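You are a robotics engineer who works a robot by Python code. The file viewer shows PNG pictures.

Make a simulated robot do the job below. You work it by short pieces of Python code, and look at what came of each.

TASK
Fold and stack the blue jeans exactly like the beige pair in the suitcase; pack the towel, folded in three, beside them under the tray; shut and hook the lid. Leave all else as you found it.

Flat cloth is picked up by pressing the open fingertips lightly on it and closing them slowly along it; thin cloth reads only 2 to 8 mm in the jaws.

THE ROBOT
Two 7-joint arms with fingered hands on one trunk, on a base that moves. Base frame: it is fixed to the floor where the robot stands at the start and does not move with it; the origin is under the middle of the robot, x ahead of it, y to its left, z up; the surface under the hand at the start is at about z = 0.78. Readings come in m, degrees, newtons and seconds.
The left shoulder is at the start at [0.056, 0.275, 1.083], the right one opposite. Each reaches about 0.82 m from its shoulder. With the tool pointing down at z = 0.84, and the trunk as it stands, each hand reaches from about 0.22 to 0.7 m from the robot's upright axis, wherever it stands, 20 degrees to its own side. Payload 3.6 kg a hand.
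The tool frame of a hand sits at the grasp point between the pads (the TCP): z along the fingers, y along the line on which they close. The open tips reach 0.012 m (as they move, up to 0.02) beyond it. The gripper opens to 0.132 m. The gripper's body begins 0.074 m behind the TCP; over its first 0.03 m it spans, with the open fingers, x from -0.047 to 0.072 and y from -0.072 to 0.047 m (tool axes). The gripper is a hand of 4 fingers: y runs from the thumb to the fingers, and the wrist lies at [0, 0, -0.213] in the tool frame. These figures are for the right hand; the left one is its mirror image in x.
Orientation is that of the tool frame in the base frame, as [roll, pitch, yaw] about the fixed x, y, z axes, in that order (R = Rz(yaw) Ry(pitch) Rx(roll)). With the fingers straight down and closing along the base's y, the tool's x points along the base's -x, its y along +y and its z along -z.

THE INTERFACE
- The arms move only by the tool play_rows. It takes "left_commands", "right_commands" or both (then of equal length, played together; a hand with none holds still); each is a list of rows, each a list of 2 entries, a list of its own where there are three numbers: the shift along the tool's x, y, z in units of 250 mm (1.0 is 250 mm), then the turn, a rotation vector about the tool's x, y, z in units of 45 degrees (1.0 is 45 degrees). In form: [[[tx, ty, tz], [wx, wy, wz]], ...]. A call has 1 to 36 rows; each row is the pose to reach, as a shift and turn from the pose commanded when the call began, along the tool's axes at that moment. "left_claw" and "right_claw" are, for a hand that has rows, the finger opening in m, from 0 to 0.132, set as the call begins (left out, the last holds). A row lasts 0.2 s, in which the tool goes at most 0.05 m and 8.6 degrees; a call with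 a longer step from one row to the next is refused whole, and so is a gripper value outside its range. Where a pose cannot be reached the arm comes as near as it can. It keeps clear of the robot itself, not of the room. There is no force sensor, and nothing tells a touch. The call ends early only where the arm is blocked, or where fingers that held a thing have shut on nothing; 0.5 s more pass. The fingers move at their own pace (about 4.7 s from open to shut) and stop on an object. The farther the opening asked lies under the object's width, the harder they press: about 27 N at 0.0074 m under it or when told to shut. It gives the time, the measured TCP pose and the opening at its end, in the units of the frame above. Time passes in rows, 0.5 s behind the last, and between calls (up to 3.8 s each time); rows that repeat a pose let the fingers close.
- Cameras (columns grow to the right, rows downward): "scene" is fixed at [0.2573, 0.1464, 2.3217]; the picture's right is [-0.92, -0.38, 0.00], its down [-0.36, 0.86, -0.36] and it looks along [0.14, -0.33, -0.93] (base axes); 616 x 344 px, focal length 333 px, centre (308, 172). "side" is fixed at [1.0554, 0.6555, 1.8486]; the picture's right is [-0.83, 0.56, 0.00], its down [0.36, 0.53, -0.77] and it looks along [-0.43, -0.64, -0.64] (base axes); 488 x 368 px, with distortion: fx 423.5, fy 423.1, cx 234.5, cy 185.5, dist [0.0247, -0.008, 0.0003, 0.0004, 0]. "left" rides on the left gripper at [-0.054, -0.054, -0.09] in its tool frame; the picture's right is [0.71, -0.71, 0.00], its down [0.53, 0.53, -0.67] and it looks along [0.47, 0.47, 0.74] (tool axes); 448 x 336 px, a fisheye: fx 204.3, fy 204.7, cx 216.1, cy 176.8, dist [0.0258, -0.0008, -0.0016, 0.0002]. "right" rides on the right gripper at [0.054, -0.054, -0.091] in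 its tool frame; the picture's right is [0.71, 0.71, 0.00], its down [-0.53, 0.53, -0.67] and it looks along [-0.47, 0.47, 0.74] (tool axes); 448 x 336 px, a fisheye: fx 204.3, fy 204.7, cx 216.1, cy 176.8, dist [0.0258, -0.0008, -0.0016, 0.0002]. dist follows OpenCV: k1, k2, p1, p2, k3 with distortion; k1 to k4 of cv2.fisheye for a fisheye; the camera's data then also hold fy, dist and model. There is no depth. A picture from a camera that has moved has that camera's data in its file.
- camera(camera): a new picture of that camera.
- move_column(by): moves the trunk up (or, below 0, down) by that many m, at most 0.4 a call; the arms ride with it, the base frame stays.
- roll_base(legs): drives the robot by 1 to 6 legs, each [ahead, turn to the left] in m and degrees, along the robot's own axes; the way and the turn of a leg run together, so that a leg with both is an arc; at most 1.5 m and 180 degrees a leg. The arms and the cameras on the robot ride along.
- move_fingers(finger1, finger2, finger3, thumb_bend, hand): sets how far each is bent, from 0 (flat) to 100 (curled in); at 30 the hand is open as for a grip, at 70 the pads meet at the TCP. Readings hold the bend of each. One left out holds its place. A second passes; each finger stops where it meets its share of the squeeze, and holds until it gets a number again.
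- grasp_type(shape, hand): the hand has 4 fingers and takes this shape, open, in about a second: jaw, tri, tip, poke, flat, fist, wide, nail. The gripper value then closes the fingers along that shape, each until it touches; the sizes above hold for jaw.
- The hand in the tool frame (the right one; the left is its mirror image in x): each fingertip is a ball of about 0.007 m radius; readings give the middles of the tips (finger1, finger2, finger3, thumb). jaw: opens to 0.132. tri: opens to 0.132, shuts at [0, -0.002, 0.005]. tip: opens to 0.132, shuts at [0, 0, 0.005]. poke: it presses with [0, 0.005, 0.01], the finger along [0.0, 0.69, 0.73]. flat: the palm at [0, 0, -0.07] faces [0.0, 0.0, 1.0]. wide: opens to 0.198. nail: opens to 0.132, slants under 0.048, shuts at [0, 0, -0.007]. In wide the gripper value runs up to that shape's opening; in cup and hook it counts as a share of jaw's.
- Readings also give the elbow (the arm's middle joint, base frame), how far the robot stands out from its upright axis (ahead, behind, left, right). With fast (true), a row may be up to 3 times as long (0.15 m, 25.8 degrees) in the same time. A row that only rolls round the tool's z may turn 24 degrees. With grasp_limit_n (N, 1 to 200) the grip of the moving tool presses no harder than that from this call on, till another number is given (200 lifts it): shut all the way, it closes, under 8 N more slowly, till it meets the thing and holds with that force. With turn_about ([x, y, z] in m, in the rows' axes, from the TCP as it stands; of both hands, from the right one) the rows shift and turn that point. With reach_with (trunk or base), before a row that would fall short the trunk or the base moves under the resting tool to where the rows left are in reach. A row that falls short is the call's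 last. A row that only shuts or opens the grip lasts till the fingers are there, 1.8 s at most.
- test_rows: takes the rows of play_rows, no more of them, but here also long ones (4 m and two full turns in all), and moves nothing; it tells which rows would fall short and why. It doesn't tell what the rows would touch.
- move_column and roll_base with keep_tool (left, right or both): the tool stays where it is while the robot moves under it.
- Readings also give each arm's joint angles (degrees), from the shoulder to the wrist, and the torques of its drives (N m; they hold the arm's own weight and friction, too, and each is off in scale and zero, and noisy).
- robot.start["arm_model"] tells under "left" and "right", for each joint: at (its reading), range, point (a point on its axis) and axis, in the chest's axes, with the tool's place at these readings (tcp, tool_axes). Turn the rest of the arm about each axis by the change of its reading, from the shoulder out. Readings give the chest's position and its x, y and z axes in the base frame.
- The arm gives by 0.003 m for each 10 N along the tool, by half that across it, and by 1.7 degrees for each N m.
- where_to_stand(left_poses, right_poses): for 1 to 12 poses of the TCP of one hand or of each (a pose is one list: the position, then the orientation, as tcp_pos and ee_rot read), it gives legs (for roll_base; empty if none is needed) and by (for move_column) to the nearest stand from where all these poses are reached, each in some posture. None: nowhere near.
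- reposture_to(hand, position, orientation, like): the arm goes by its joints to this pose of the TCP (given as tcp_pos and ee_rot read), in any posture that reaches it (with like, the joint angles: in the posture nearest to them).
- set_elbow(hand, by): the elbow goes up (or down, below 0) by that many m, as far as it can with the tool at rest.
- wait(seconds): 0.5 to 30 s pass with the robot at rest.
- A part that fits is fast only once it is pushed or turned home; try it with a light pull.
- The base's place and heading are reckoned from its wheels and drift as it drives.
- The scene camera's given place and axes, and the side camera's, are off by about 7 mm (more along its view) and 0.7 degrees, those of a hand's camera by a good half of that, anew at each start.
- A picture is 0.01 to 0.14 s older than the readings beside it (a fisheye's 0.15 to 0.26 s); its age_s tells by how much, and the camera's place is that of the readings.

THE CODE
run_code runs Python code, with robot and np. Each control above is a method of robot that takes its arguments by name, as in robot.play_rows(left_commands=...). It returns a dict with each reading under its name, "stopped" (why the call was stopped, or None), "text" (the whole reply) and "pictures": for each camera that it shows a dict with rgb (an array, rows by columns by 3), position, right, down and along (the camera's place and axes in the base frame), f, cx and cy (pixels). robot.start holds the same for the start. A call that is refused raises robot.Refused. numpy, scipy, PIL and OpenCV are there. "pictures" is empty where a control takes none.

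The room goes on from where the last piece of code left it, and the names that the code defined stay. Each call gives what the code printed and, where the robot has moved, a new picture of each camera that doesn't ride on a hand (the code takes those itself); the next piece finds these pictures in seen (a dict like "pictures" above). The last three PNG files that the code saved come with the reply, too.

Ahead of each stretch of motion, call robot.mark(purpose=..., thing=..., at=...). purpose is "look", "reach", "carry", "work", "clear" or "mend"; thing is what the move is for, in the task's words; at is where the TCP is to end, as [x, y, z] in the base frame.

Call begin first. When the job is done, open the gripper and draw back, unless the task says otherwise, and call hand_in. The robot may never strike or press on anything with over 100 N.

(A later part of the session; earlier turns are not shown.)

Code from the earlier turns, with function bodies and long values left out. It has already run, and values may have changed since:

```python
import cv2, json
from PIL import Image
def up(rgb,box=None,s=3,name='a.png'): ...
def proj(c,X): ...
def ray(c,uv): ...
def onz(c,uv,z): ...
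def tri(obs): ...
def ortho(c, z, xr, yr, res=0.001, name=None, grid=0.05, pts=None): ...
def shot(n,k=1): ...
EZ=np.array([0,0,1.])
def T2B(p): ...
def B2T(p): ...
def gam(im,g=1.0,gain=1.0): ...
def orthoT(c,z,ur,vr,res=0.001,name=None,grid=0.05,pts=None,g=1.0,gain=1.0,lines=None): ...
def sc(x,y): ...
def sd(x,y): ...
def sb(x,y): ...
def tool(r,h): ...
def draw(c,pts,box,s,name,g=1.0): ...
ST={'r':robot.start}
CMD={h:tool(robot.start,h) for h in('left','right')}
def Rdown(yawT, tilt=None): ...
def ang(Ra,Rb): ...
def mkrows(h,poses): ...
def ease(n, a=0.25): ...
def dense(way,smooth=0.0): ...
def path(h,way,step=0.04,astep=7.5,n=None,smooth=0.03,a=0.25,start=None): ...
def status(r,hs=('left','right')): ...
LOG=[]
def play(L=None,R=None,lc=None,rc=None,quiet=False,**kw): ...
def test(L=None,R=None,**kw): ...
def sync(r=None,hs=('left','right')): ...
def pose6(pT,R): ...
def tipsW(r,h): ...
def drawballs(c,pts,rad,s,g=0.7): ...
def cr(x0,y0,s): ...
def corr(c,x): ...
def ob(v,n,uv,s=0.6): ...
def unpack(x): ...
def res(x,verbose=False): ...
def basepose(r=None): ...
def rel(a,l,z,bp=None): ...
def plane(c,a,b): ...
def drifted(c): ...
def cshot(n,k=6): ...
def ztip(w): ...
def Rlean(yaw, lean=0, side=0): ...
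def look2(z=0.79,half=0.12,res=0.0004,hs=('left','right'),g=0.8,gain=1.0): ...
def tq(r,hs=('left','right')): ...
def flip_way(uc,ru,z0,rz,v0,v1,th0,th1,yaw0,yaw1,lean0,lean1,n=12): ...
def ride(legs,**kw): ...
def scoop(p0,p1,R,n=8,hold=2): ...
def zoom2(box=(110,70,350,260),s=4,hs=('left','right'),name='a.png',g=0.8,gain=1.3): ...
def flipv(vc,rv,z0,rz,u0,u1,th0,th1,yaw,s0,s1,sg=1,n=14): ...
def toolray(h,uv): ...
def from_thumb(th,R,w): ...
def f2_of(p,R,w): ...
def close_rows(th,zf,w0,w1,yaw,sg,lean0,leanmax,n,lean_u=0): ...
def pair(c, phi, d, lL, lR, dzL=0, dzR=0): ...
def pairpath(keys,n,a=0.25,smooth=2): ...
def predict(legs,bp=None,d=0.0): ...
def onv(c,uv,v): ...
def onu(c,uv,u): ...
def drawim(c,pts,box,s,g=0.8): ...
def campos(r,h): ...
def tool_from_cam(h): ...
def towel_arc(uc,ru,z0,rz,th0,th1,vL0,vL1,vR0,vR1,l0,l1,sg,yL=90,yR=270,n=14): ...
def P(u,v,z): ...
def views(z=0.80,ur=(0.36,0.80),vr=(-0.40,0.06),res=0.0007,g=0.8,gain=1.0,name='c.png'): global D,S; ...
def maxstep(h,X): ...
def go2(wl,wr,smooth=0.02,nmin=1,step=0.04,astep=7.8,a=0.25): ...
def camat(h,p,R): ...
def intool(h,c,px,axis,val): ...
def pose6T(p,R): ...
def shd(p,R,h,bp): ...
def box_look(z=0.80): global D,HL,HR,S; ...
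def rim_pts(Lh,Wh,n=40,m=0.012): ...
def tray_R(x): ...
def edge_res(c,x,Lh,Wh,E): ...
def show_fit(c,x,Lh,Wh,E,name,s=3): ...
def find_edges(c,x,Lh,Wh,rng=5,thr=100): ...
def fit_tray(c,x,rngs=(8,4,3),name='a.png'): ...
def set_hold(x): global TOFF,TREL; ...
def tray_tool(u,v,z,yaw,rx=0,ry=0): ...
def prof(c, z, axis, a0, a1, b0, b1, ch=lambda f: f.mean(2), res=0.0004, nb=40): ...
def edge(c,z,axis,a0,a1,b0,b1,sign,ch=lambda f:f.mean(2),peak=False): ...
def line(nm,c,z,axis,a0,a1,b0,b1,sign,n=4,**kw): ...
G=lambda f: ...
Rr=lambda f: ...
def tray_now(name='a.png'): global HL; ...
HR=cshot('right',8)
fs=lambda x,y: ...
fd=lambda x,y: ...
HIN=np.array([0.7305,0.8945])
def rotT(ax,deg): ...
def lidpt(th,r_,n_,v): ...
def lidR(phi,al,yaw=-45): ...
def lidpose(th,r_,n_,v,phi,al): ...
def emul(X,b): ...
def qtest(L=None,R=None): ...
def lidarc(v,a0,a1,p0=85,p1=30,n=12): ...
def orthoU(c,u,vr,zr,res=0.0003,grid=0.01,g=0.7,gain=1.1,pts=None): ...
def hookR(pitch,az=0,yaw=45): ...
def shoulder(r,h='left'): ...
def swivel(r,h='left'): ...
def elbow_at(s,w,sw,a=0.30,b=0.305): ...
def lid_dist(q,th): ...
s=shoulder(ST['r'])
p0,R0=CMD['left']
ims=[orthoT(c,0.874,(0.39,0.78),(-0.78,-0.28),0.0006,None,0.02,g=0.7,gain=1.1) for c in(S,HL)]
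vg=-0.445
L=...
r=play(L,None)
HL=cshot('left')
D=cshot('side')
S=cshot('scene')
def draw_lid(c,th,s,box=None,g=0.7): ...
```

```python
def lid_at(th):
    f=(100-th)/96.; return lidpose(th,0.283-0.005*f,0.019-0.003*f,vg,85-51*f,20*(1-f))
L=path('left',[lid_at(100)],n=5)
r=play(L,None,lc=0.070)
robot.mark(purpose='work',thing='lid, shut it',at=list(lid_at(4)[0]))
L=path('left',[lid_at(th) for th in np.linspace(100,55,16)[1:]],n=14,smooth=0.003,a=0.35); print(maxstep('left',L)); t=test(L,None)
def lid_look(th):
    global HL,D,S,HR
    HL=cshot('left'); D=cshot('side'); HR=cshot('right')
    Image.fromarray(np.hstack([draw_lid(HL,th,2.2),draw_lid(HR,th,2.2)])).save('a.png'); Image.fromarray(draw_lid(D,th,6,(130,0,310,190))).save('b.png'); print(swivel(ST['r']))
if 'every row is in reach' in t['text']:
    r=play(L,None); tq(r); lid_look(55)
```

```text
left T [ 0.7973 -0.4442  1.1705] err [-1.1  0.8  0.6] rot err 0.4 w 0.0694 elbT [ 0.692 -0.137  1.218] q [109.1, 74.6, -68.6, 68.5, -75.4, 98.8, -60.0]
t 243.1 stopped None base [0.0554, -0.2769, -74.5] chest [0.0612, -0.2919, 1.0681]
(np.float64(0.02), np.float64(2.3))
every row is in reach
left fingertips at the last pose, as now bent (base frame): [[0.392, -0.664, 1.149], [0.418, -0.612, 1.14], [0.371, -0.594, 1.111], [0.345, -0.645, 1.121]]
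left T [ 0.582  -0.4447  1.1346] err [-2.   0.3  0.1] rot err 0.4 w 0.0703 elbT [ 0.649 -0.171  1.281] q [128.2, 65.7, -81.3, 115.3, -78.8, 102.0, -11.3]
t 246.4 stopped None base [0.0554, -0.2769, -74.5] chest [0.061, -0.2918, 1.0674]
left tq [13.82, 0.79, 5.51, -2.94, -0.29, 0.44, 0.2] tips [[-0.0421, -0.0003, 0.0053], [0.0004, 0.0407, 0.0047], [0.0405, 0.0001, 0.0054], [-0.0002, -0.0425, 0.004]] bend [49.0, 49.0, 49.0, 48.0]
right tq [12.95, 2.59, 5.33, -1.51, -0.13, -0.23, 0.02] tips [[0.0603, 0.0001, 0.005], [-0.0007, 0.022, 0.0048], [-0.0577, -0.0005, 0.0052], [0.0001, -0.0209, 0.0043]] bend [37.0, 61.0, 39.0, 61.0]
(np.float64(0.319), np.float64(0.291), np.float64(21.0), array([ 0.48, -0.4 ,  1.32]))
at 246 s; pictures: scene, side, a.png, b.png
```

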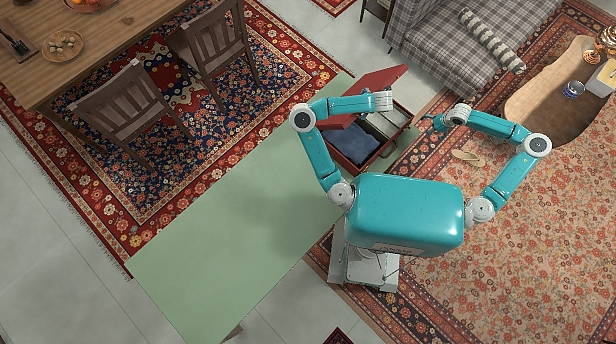

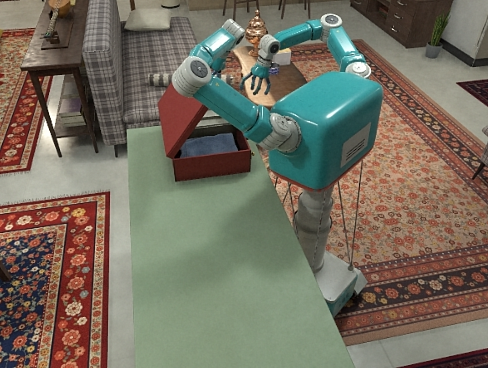

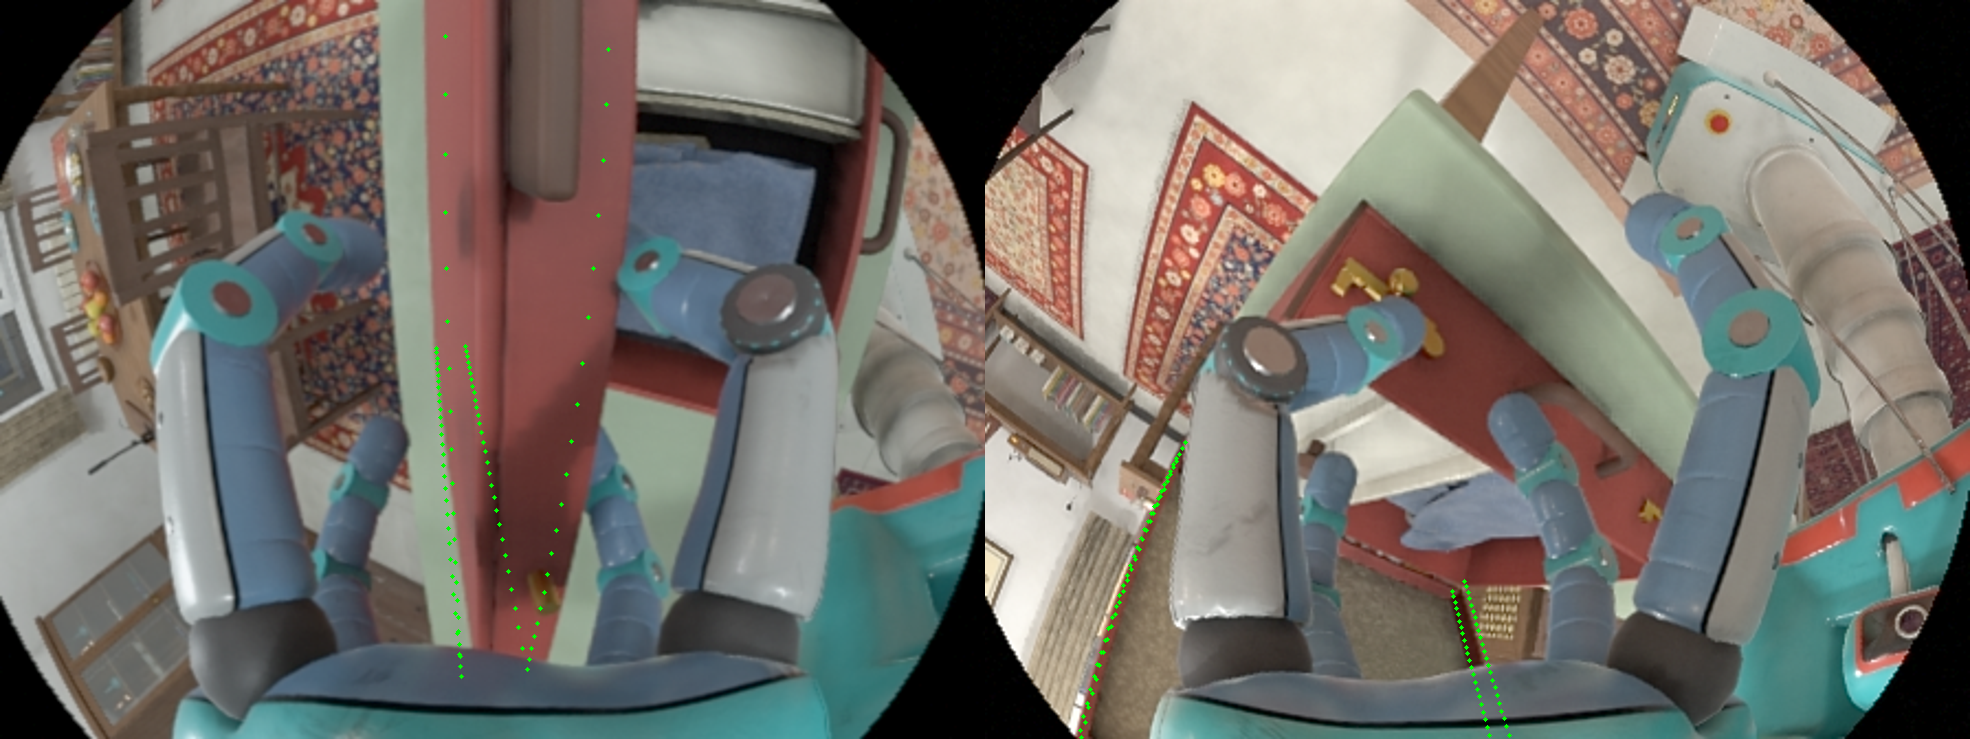

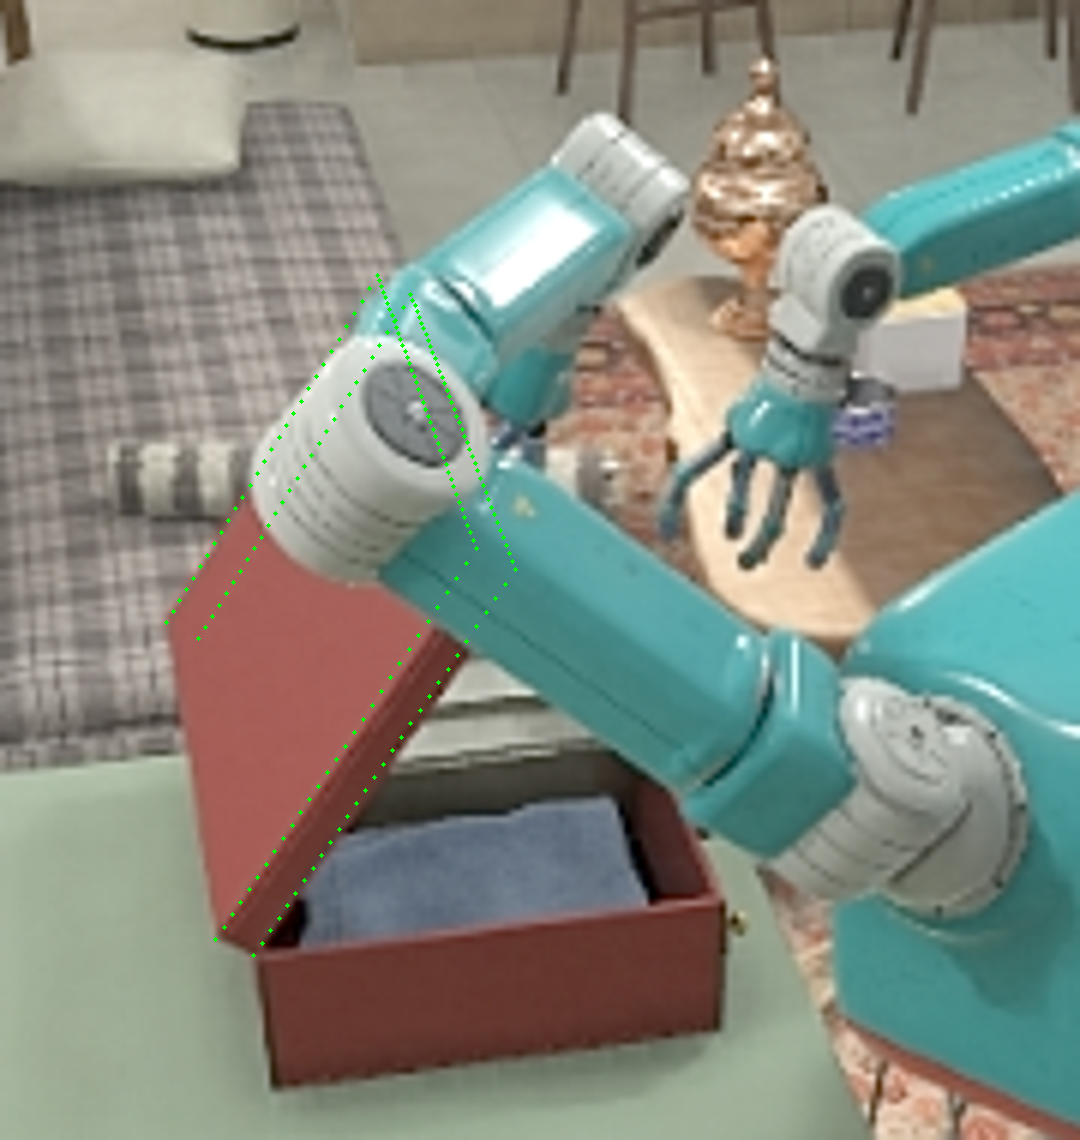

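```python
L=path('left',[lid_at(th) for th in np.linspace(55,5.5,18)[1:]],n=15,smooth=0.003,a=0.35); print(maxstep('left',L)); t=test(L,None)
if 'every row is in reach' in t['text']:
    r=play(L,None); tq(r); lid_look(5.3)
    print([B2T(x).round(4) for x in tipsW(r,'left')])
    up(gam(HR['rgb'],0.6,1.1),(150,150,330,290),6,'c.png')
```

```text
(np.float64(0.02), np.float64(2.4))
every row is in reach
left fingertips at the last pose, as now bent (base frame): [[0.268, -0.616, 0.959], [0.29, -0.561, 0.958], [0.259, -0.549, 0.91], [0.237, -0.604, 0.91]]
left T [ 0.4537 -0.445   0.9373] err [-1.6  0.   0.2] rot err 0.4 w 0.0698 elbT [ 0.468 -0.371  1.262] q [133.2, 14.5, -106.6, 119.7, -79.0, 96.3, 36.6]
t 249.9 stopped None base [0.0554, -0.2769, -74.5] chest [0.0611, -0.2917, 1.0676]
left tq [14.25, 6.3, 3.28, -1.25, -0.22, 1.01, 0.31] tips [[-0.0421, -0.0003, 0.0053], [0.0004, 0.0407, 0.0047], [0.0405, 0.0001, 0.0054], [-0.0002, -0.0425, 0.004]] bend [49.0, 49.0, 49.0, 49.0]
right tq [13.36, 2.96, 5.43, -1.61, -0.12, -0.23, 0.01] tips [[0.0603, 0.0001, 0.005], [-0.0007, 0.022, 0.0048], [-0.0577, -0.0005, 0.0052], [0.0001, -0.0209, 0.0043]] bend [37.0, 61.0, 39.0, 61.0]
(np.float64(0.321), np.float64(0.287), np.float64(52.0), array([ 0.28, -0.44,  1.06]))
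[array([ 0.4746, -0.4749,  0.9589]), array([ 0.474 , -0.4159,  0.9577]), array([ 0.4421, -0.4164,  0.9105]), array([ 0.4396, -0.4753,  0.9107])]
at 250 s; pictures: scene, side, a.png, b.png, c.png
```

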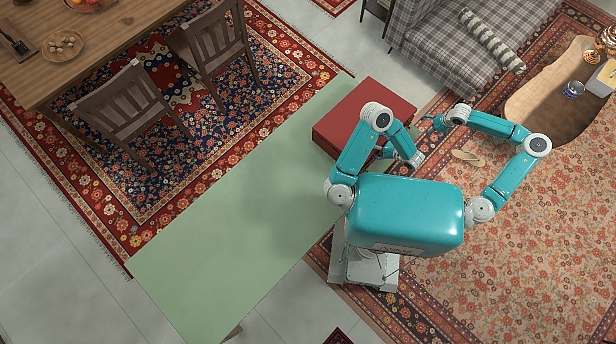

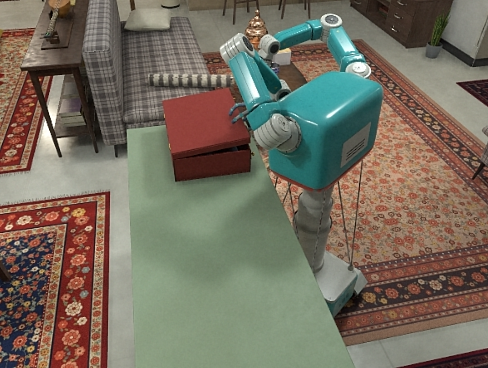

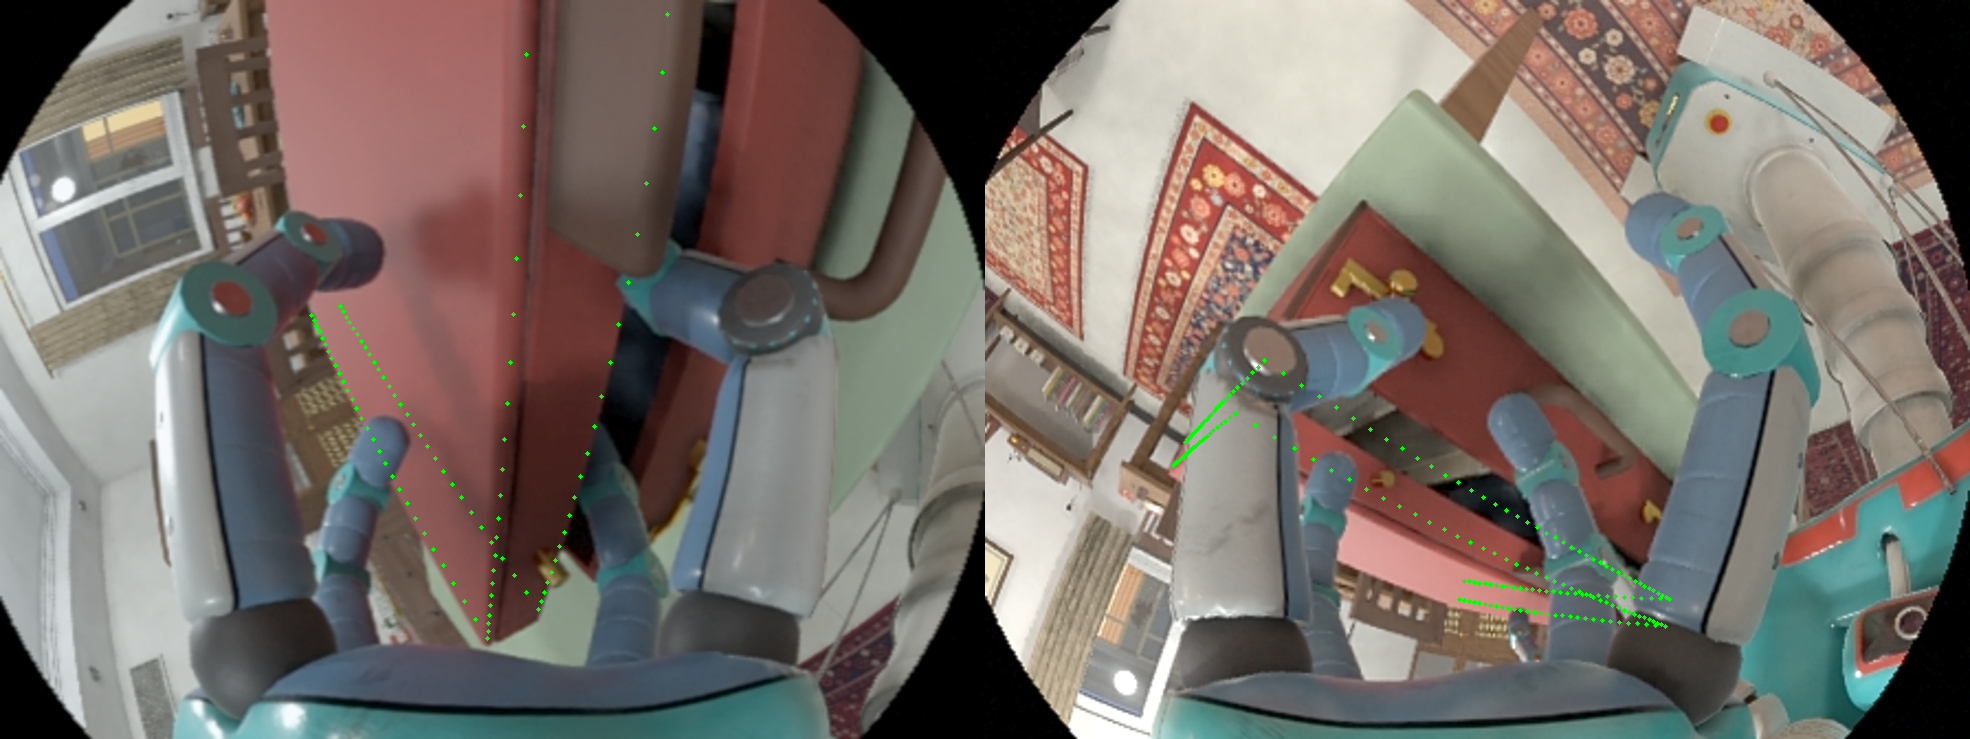

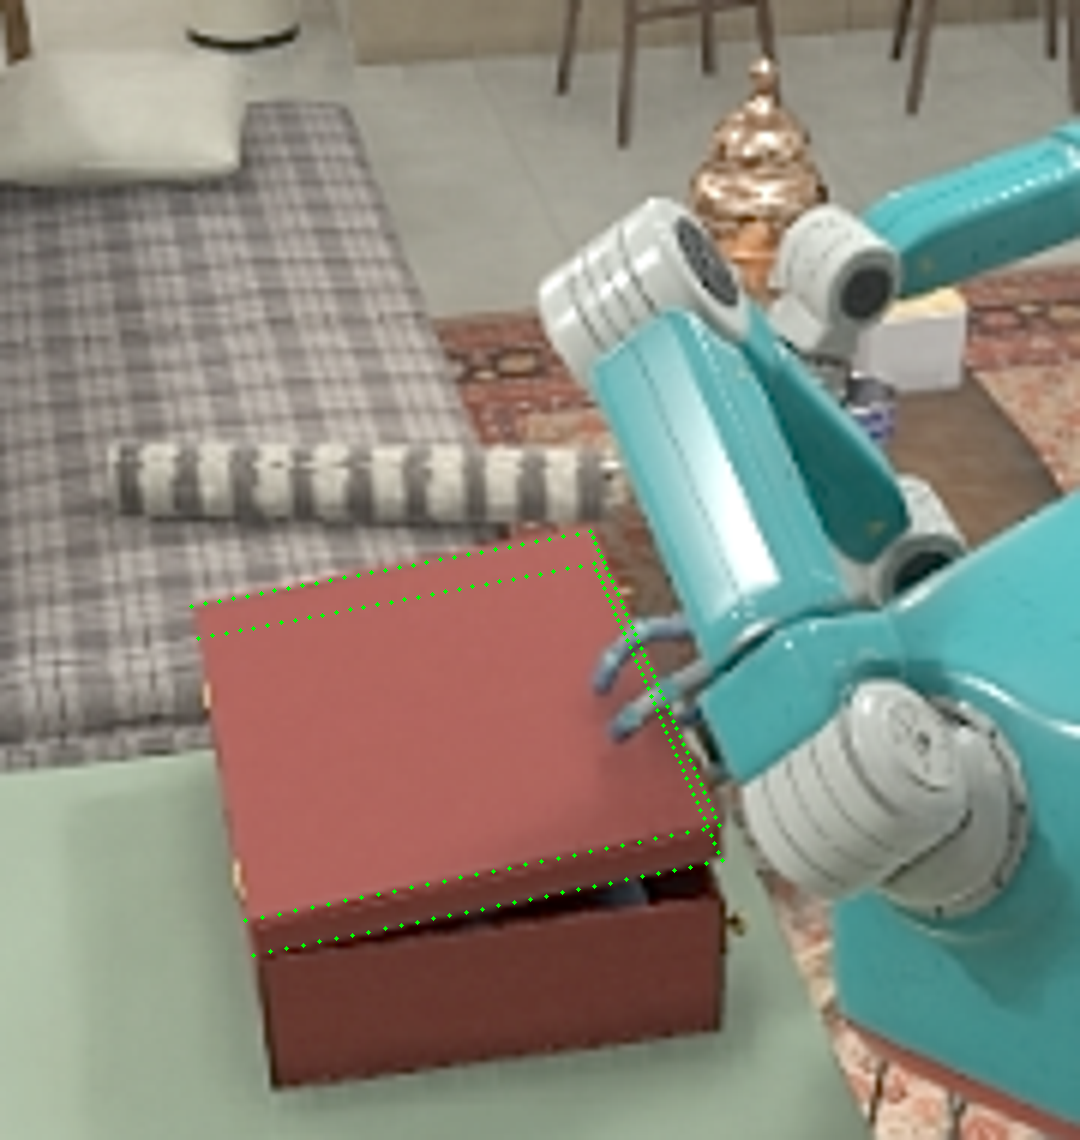

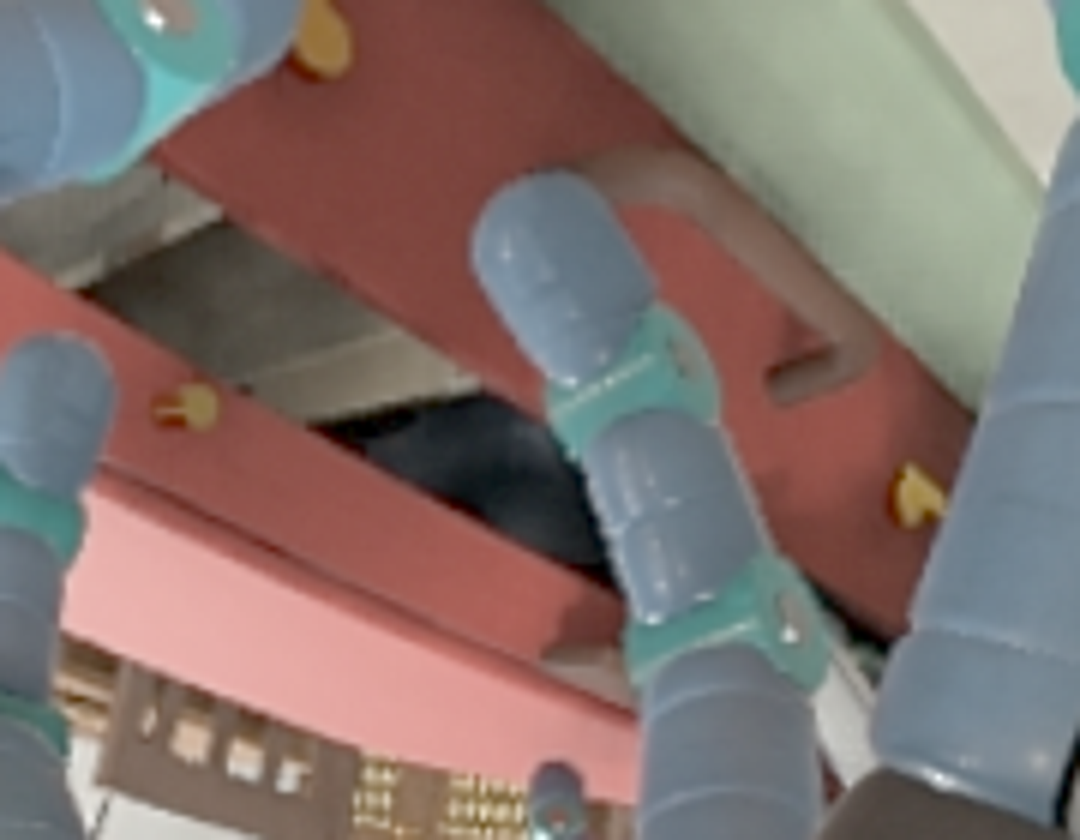

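```python
p0,R0=CMD['left']; q=B2T(p0)
W=[(P(q[0]-0.004,vg,q[2]-0.0070),R0),(P(q[0]-0.015,vg,q[2]-0.0080),R0),(P(q[0]-0.0215,vg,q[2]-0.0115),R0),(P(q[0]-0.032,vg,q[2]-0.0135),R0)]
L=path('left',W,n=9,smooth=0.002,a=0.2); t=test(L,None)
if 'every row is in reach' in t['text']:
    r=play(L,None); tq(r); lid_look(0)
    up(gam(HR['rgb'],0.6,1.1),(130,100,330,290),6,'c.png')
for legs in ([[-0.14,-18]],[[-0.14,-8]],[[-0.18,-12]]):
    b=tuple(predict(legs))
    for pitch in(25,35):
        Rh=hookR(pitch,0,-45)
        X=[(P(0.37,-0.37,0.92),Rh),(P(0.36,-0.355,0.875),Rh),(P(0.404,-0.355,0.85),Rh),(P(0.404,-0.39,0.895),Rh),(P(0.36,-0.39,0.92),Rh)]
        print('--- left',np.round(b,3),pitch); print(qtest(emul(X,b))[:300])
```

```text
every row is in reach
left fingertips at the last pose, as now bent (base frame): [[0.239, -0.604, 0.945], [0.26, -0.55, 0.944], [0.229, -0.538, 0.897], [0.207, -0.592, 0.896]]
left T [ 0.4227 -0.4452  0.9244] err [-0.6 -0.2  0.8] rot err 0.4 w 0.0698 elbT [ 0.486 -0.399  1.201] q [120.7, 11.2, -96.6, 116.7, -82.9, 110.7, 41.8]
t 252.5 stopped None base [0.0554, -0.2769, -74.5] chest [0.0612, -0.292, 1.0673]
left tq [15.09, 4.98, 4.41, 0.14, 0.01, 0.74, 0.26] tips [[-0.0421, -0.0003, 0.0053], [0.0004, 0.0407, 0.0047], [0.0426, -0.0002, 0.0058], [-0.0002, -0.0425, 0.004]] bend [49.0, 49.0, 49.0, 49.0]
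right tq [13.73, 3.35, 5.58, -1.57, -0.1, -0.2, 0.01] tips [[0.0603, 0.0001, 0.005], [-0.0007, 0.022, 0.0048], [-0.0577, -0.0005, 0.0052], [0.0001, -0.0209, 0.0043]] bend [37.0, 61.0, 39.0, 61.0]
(np.float64(0.32), np.float64(0.287), np.float64(35.0), array([ 0.25, -0.44,  1.05]))
--- left [  0.088  -0.114 -71.   ] 25
every row is in reach
--- left [  0.088  -0.114 -71.   ] 35
every row is in reach
--- left [  0.077  -0.12  -61.   ] 25
every row is in reach
--- left [  0.077  -0.12  -61.   ] 35
every row is in reach
--- left [  0.06   -0.083 -65.   ] 25
every row is in reach
--- left [  0.06   -0.083 -65.   ] 35
every row is in reach
at 252 s; pictures: scene, side, a.png, b.png, c.png
```

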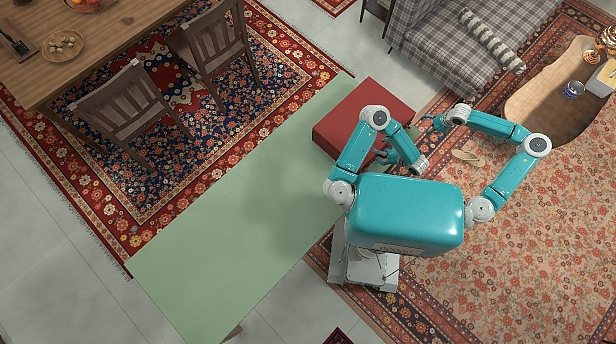

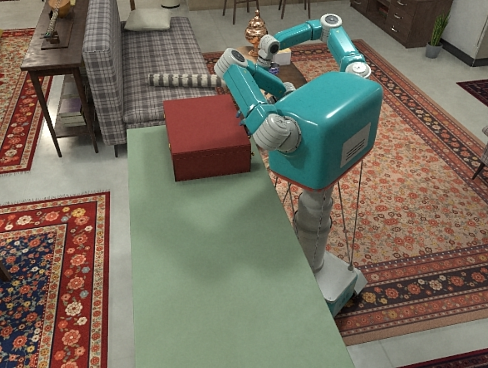

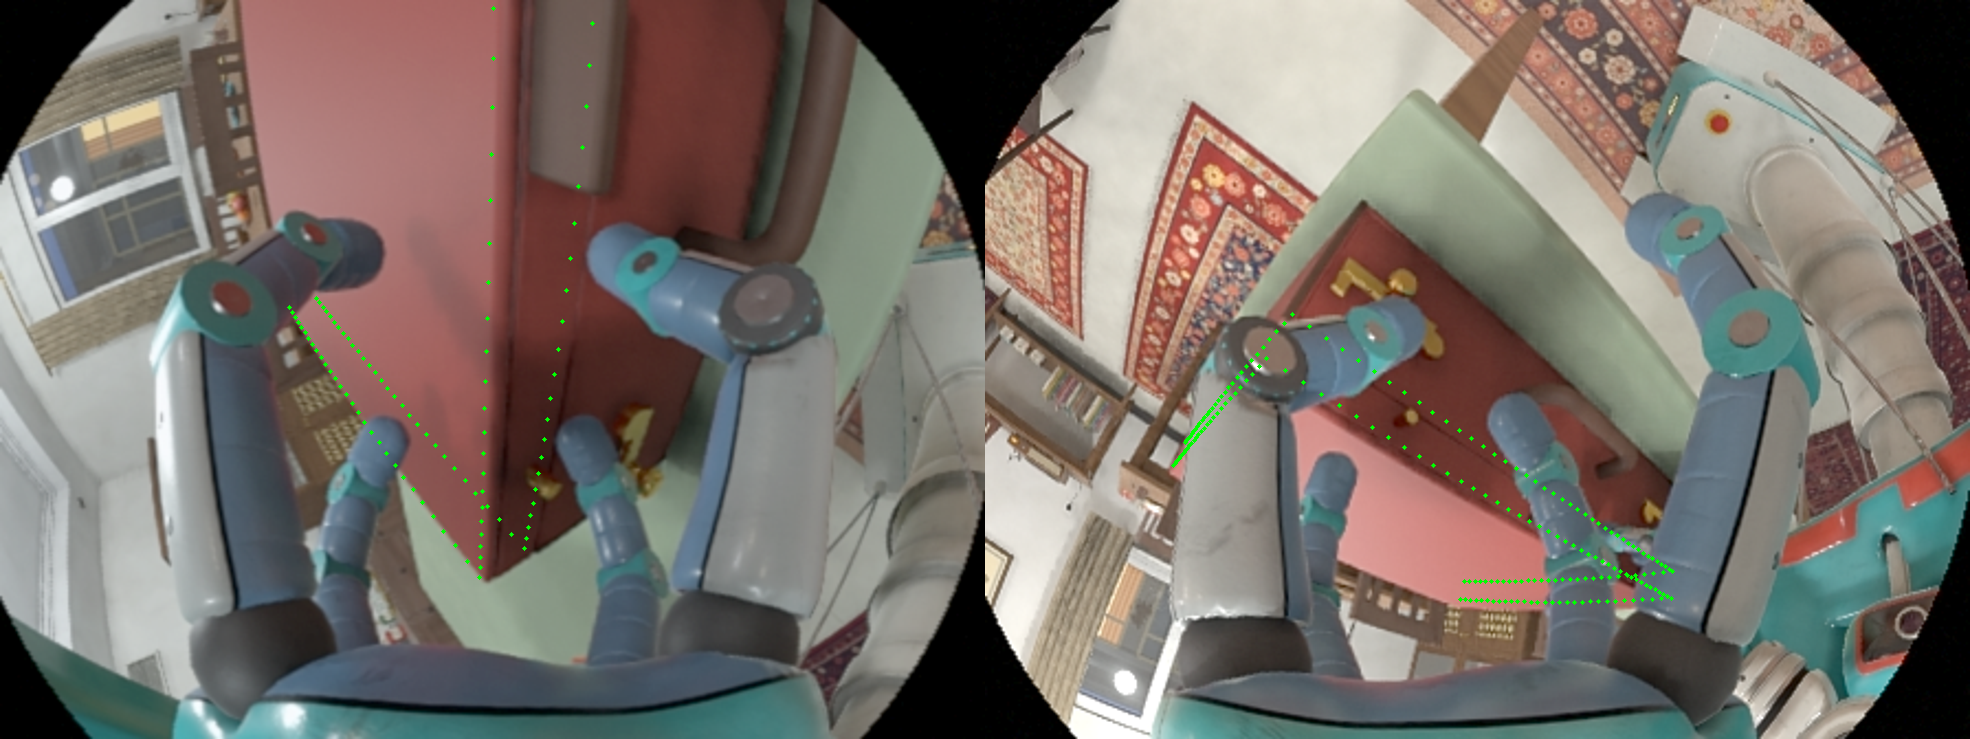

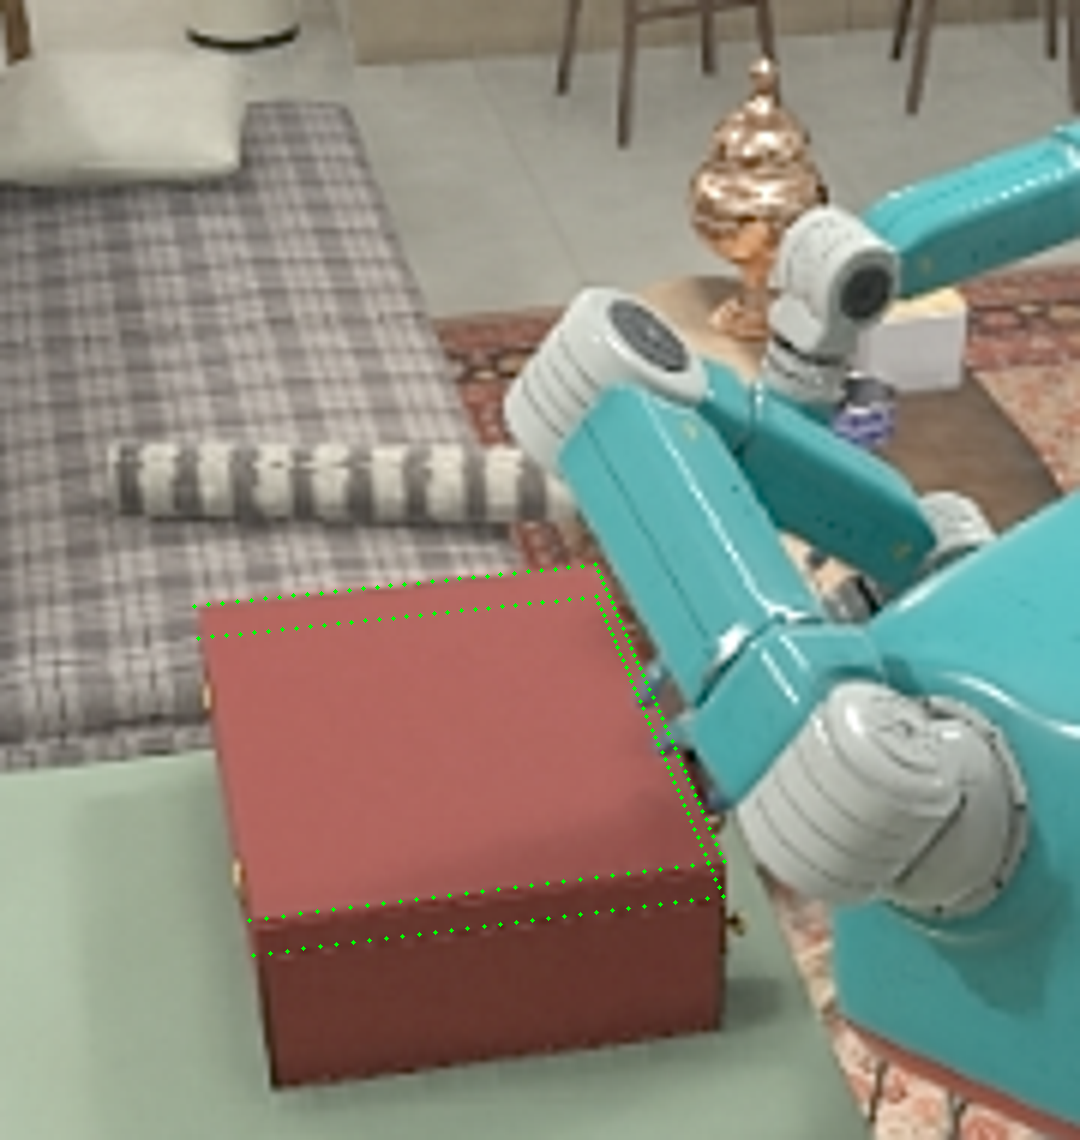

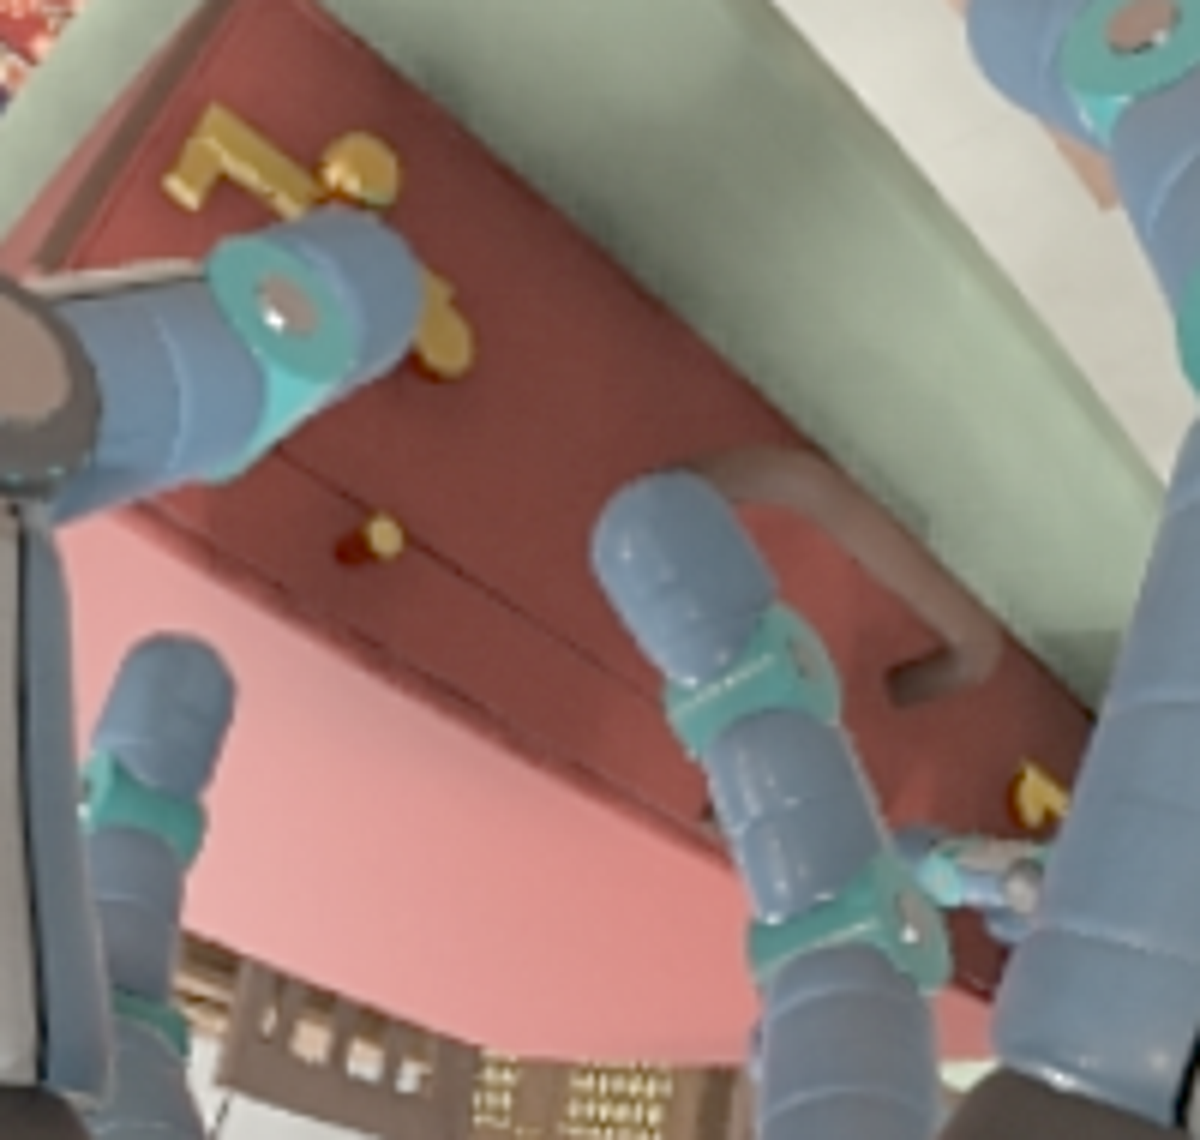

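```python
robot.mark(purpose='reach',thing='hooks of the lid',at=list(P(0.36,-0.36,0.88)))
HL_old,HR_old=HL,HR
r=ride([[-0.14,-8]])
for h in('left','right'): CMD[h]=tool_from_cam(h)
HL=cshot('left',8); HR=cshot('right',8); S=cshot('scene'); D=cshot('side')
up(np.hstack([gam(HL['rgb'],0.7,1.1),gam(HR['rgb'],0.7,1.1)]),None,2.2,'b.png')
Image.fromarray(np.vstack([orthoU(c,0.428,(-0.76,-0.28),(0.77,0.94),0.0004,0.02) for c in(HL,HR)])).save('a.png')
print(B2T(HL['position']),B2T(HR['position']))
```

```text
left T [ 0.3179 -0.3642  0.924 ] err [-1.6  4.4  0.4] rot err 0.4 w 0.0698 elbT [ 0.388 -0.327  1.201] q [120.7, 11.1, -96.6, 116.6, -82.9, 110.6, 41.7]
right T [ 0.1903 -0.594   0.9509] err [0.  2.8 0.9] rot err 0.5 w 0.0494 elbT [-0.164 -0.596  1.176] q [101.8, 60.6, -83.2, 110.8, -79.7, 66.0, 107.9]
t 254.3 stopped None base [0.0331, -0.1447, -83.2] chest [0.0355, -0.1567, 1.0675]
baseT [  0.0838  -0.1225 -61.7   ]
[ 0.2385 -0.4223  0.9774] [ 0.1049 -0.635   1.0168]
at 254 s; pictures: scene, side, b.png, a.png
```

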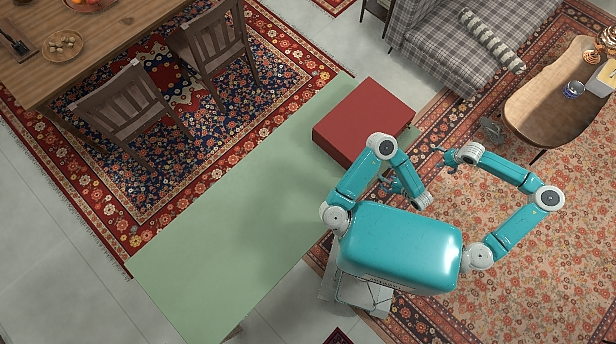

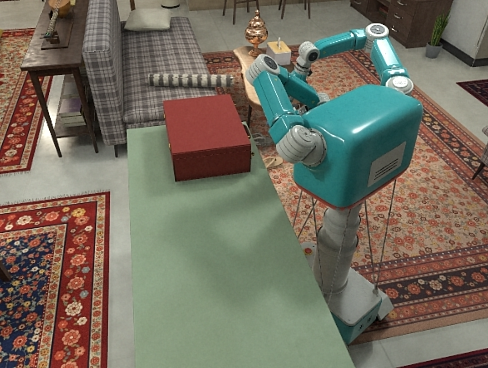

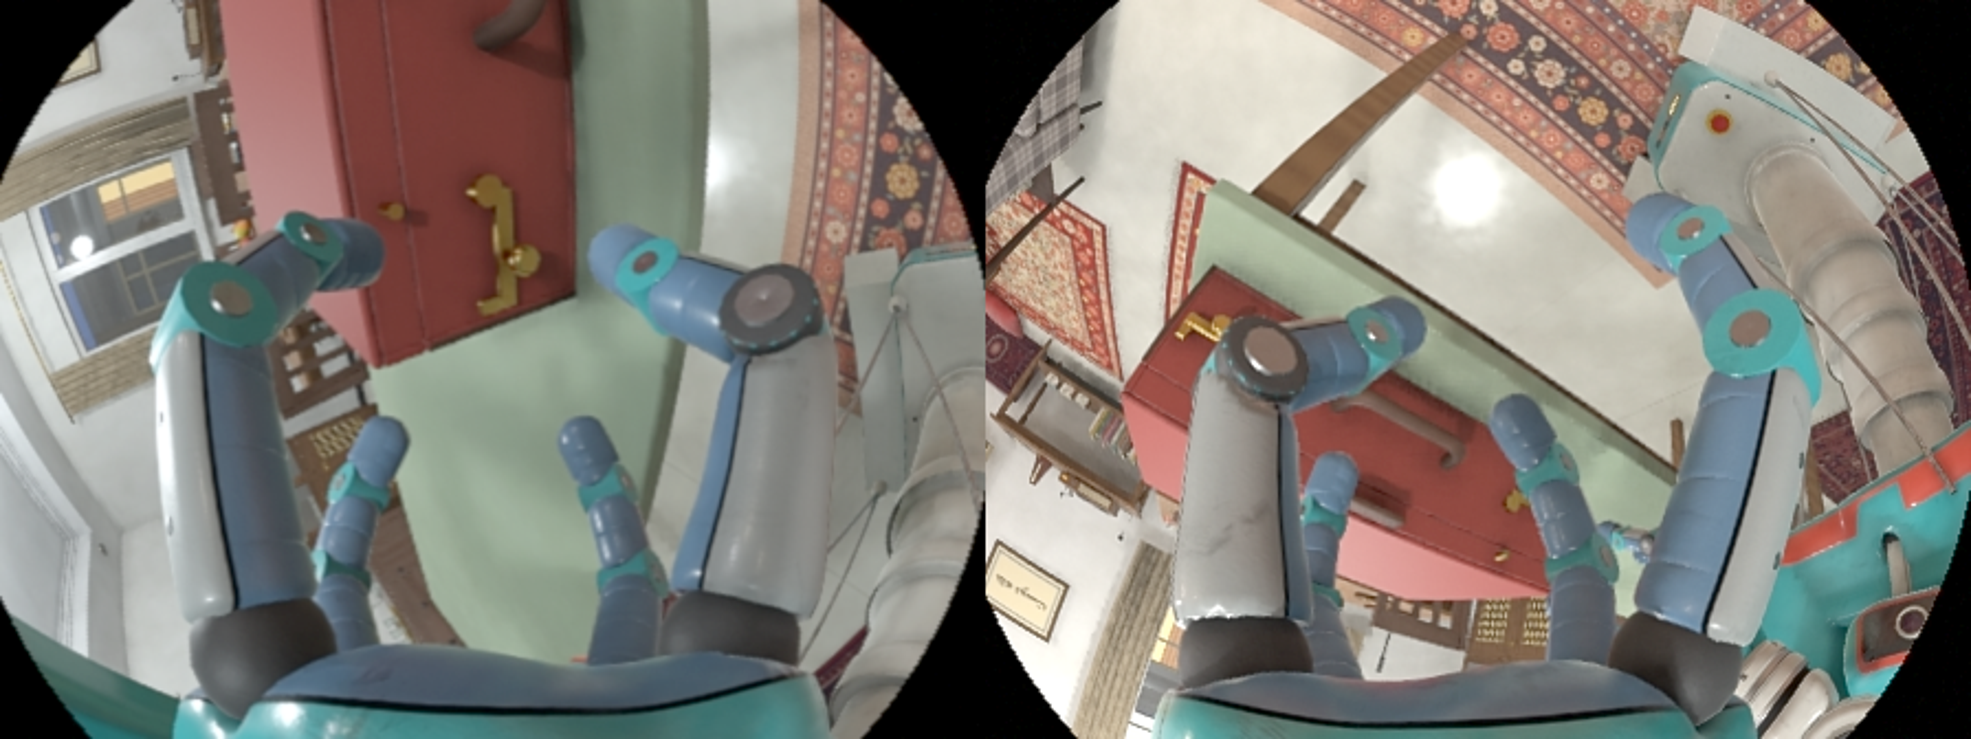

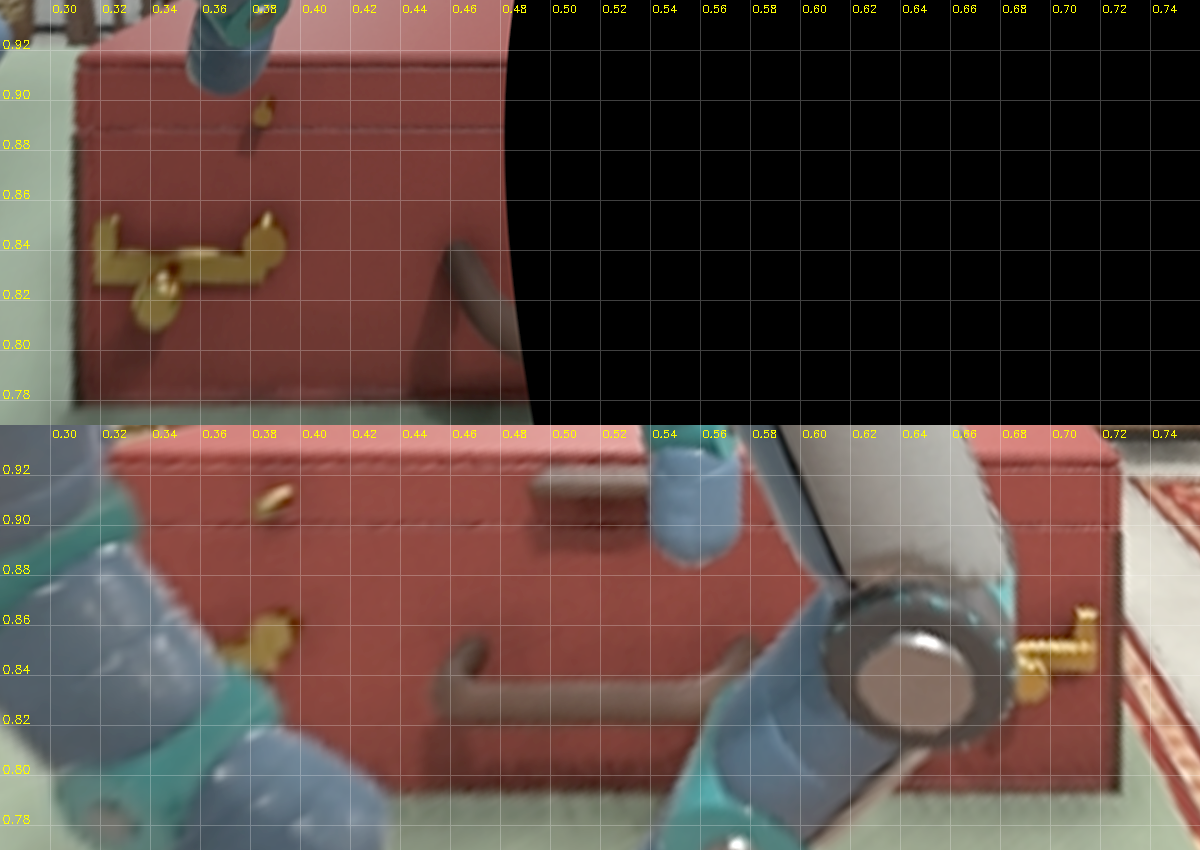

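```python
HL1,HR1=HL,HR
RhL=hookR(25,0,-45); RhR=hookR(25,0,45)
L,R=go2([(P(0.358,-0.347,0.870),RhL)],[(P(0.29,-0.66,0.905),hookR(45,0,28)),(P(0.364,-0.688,0.869),RhR)],nmin=14)
print(len(L),maxstep('left',L),maxstep('right',R)); t=test(L,R)
if 'every row is in reach' in t['text']:
    r=robot.grasp_type(shape='jaw',hand='right'); ST['r']=r
    r=play(L,R,lc=0.045,rc=0.045); tq(r)
    HL=cshot('left',8); HR=cshot('right',8); HL2,HR2=HL,HR
    up(np.hstack([gam(c['rgb'],0.7,1.1)[40:240,110:330] for c in(HL,HR)]),None,4.5,'b.png')
    up(np.hstack([gam(HL1['rgb'],0.7,1.1)[60:160,160:270],gam(HR_old['rgb'],0.7,1.1)[105:205,140:250]]),None,9,'c.png')
    Image.fromarray(np.hstack([orthoU(HL,0.42,(-0.43,-0.29),(0.79,0.93),0.0002),orthoU(HR,0.43,(-0.75,-0.61),(0.79,0.93),0.0002)])).save('a.png')
    print(B2T(HL['position']),B2T(HR['position']))
```

```text
14 (np.float64(0.006), np.float64(1.1)) (np.float64(0.019), np.float64(5.8))
every row is in reach
left fingertips at the last pose, as now bent (base frame): [[0.211, -0.488, 0.894], [0.232, -0.433, 0.893], [0.21, -0.424, 0.84], [0.188, -0.479, 0.84]]
right fingertips at the last pose, as now bent (base frame): [[0.058, -0.809, 0.828], [0.091, -0.758, 0.853], [0.122, -0.743, 0.904], [0.092, -0.791, 0.88]]
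left T [ 0.3579 -0.347   0.8703] err [-0.1  0.   0.3] rot err 0.2 w 0.0445 elbT [ 0.384 -0.343  1.146] q [112.8, 5.8, -107.9, 112.1, -83.7, 113.8, 50.8]
right T [ 0.3642 -0.6884  0.8692] err [ 0.2 -0.4  0.2] rot err 0.2 w 0.0447 elbT [-0.103 -0.598  0.986] q [68.5, 38.2, -64.5, 75.9, -76.2, 23.7, 12.2]
t 258.5 stopped None base [0.0331, -0.1449, -83.2] chest [0.0354, -0.1568, 1.0678]
left tq [15.64, 5.14, 3.65, 1.17, 0.01, 0.77, 0.2] tips [[-0.0291, -0.0005, 0.0048], [0.0, 0.0291, 0.0047], [0.0289, 0.0002, 0.0048], [0.0009, -0.0295, 0.0054]] bend [57.0, 56.0, 56.0, 56.0]
right tq [16.41, 4.69, 5.71, 1.23, 0.06, -0.66, -0.02] tips [[0.0294, 0.0, 0.0047], [-0.0002, 0.0293, 0.0048], [-0.0294, -0.0001, 0.0053], [-0.0004, -0.029, 0.0047]] bend [56.0, 56.0, 57.0, 56.0]
[ 0.2799 -0.4169  0.91  ] [ 0.2846 -0.7637  0.905 ]
at 259 s; pictures: scene, side, b.png, c.png, a.png
```

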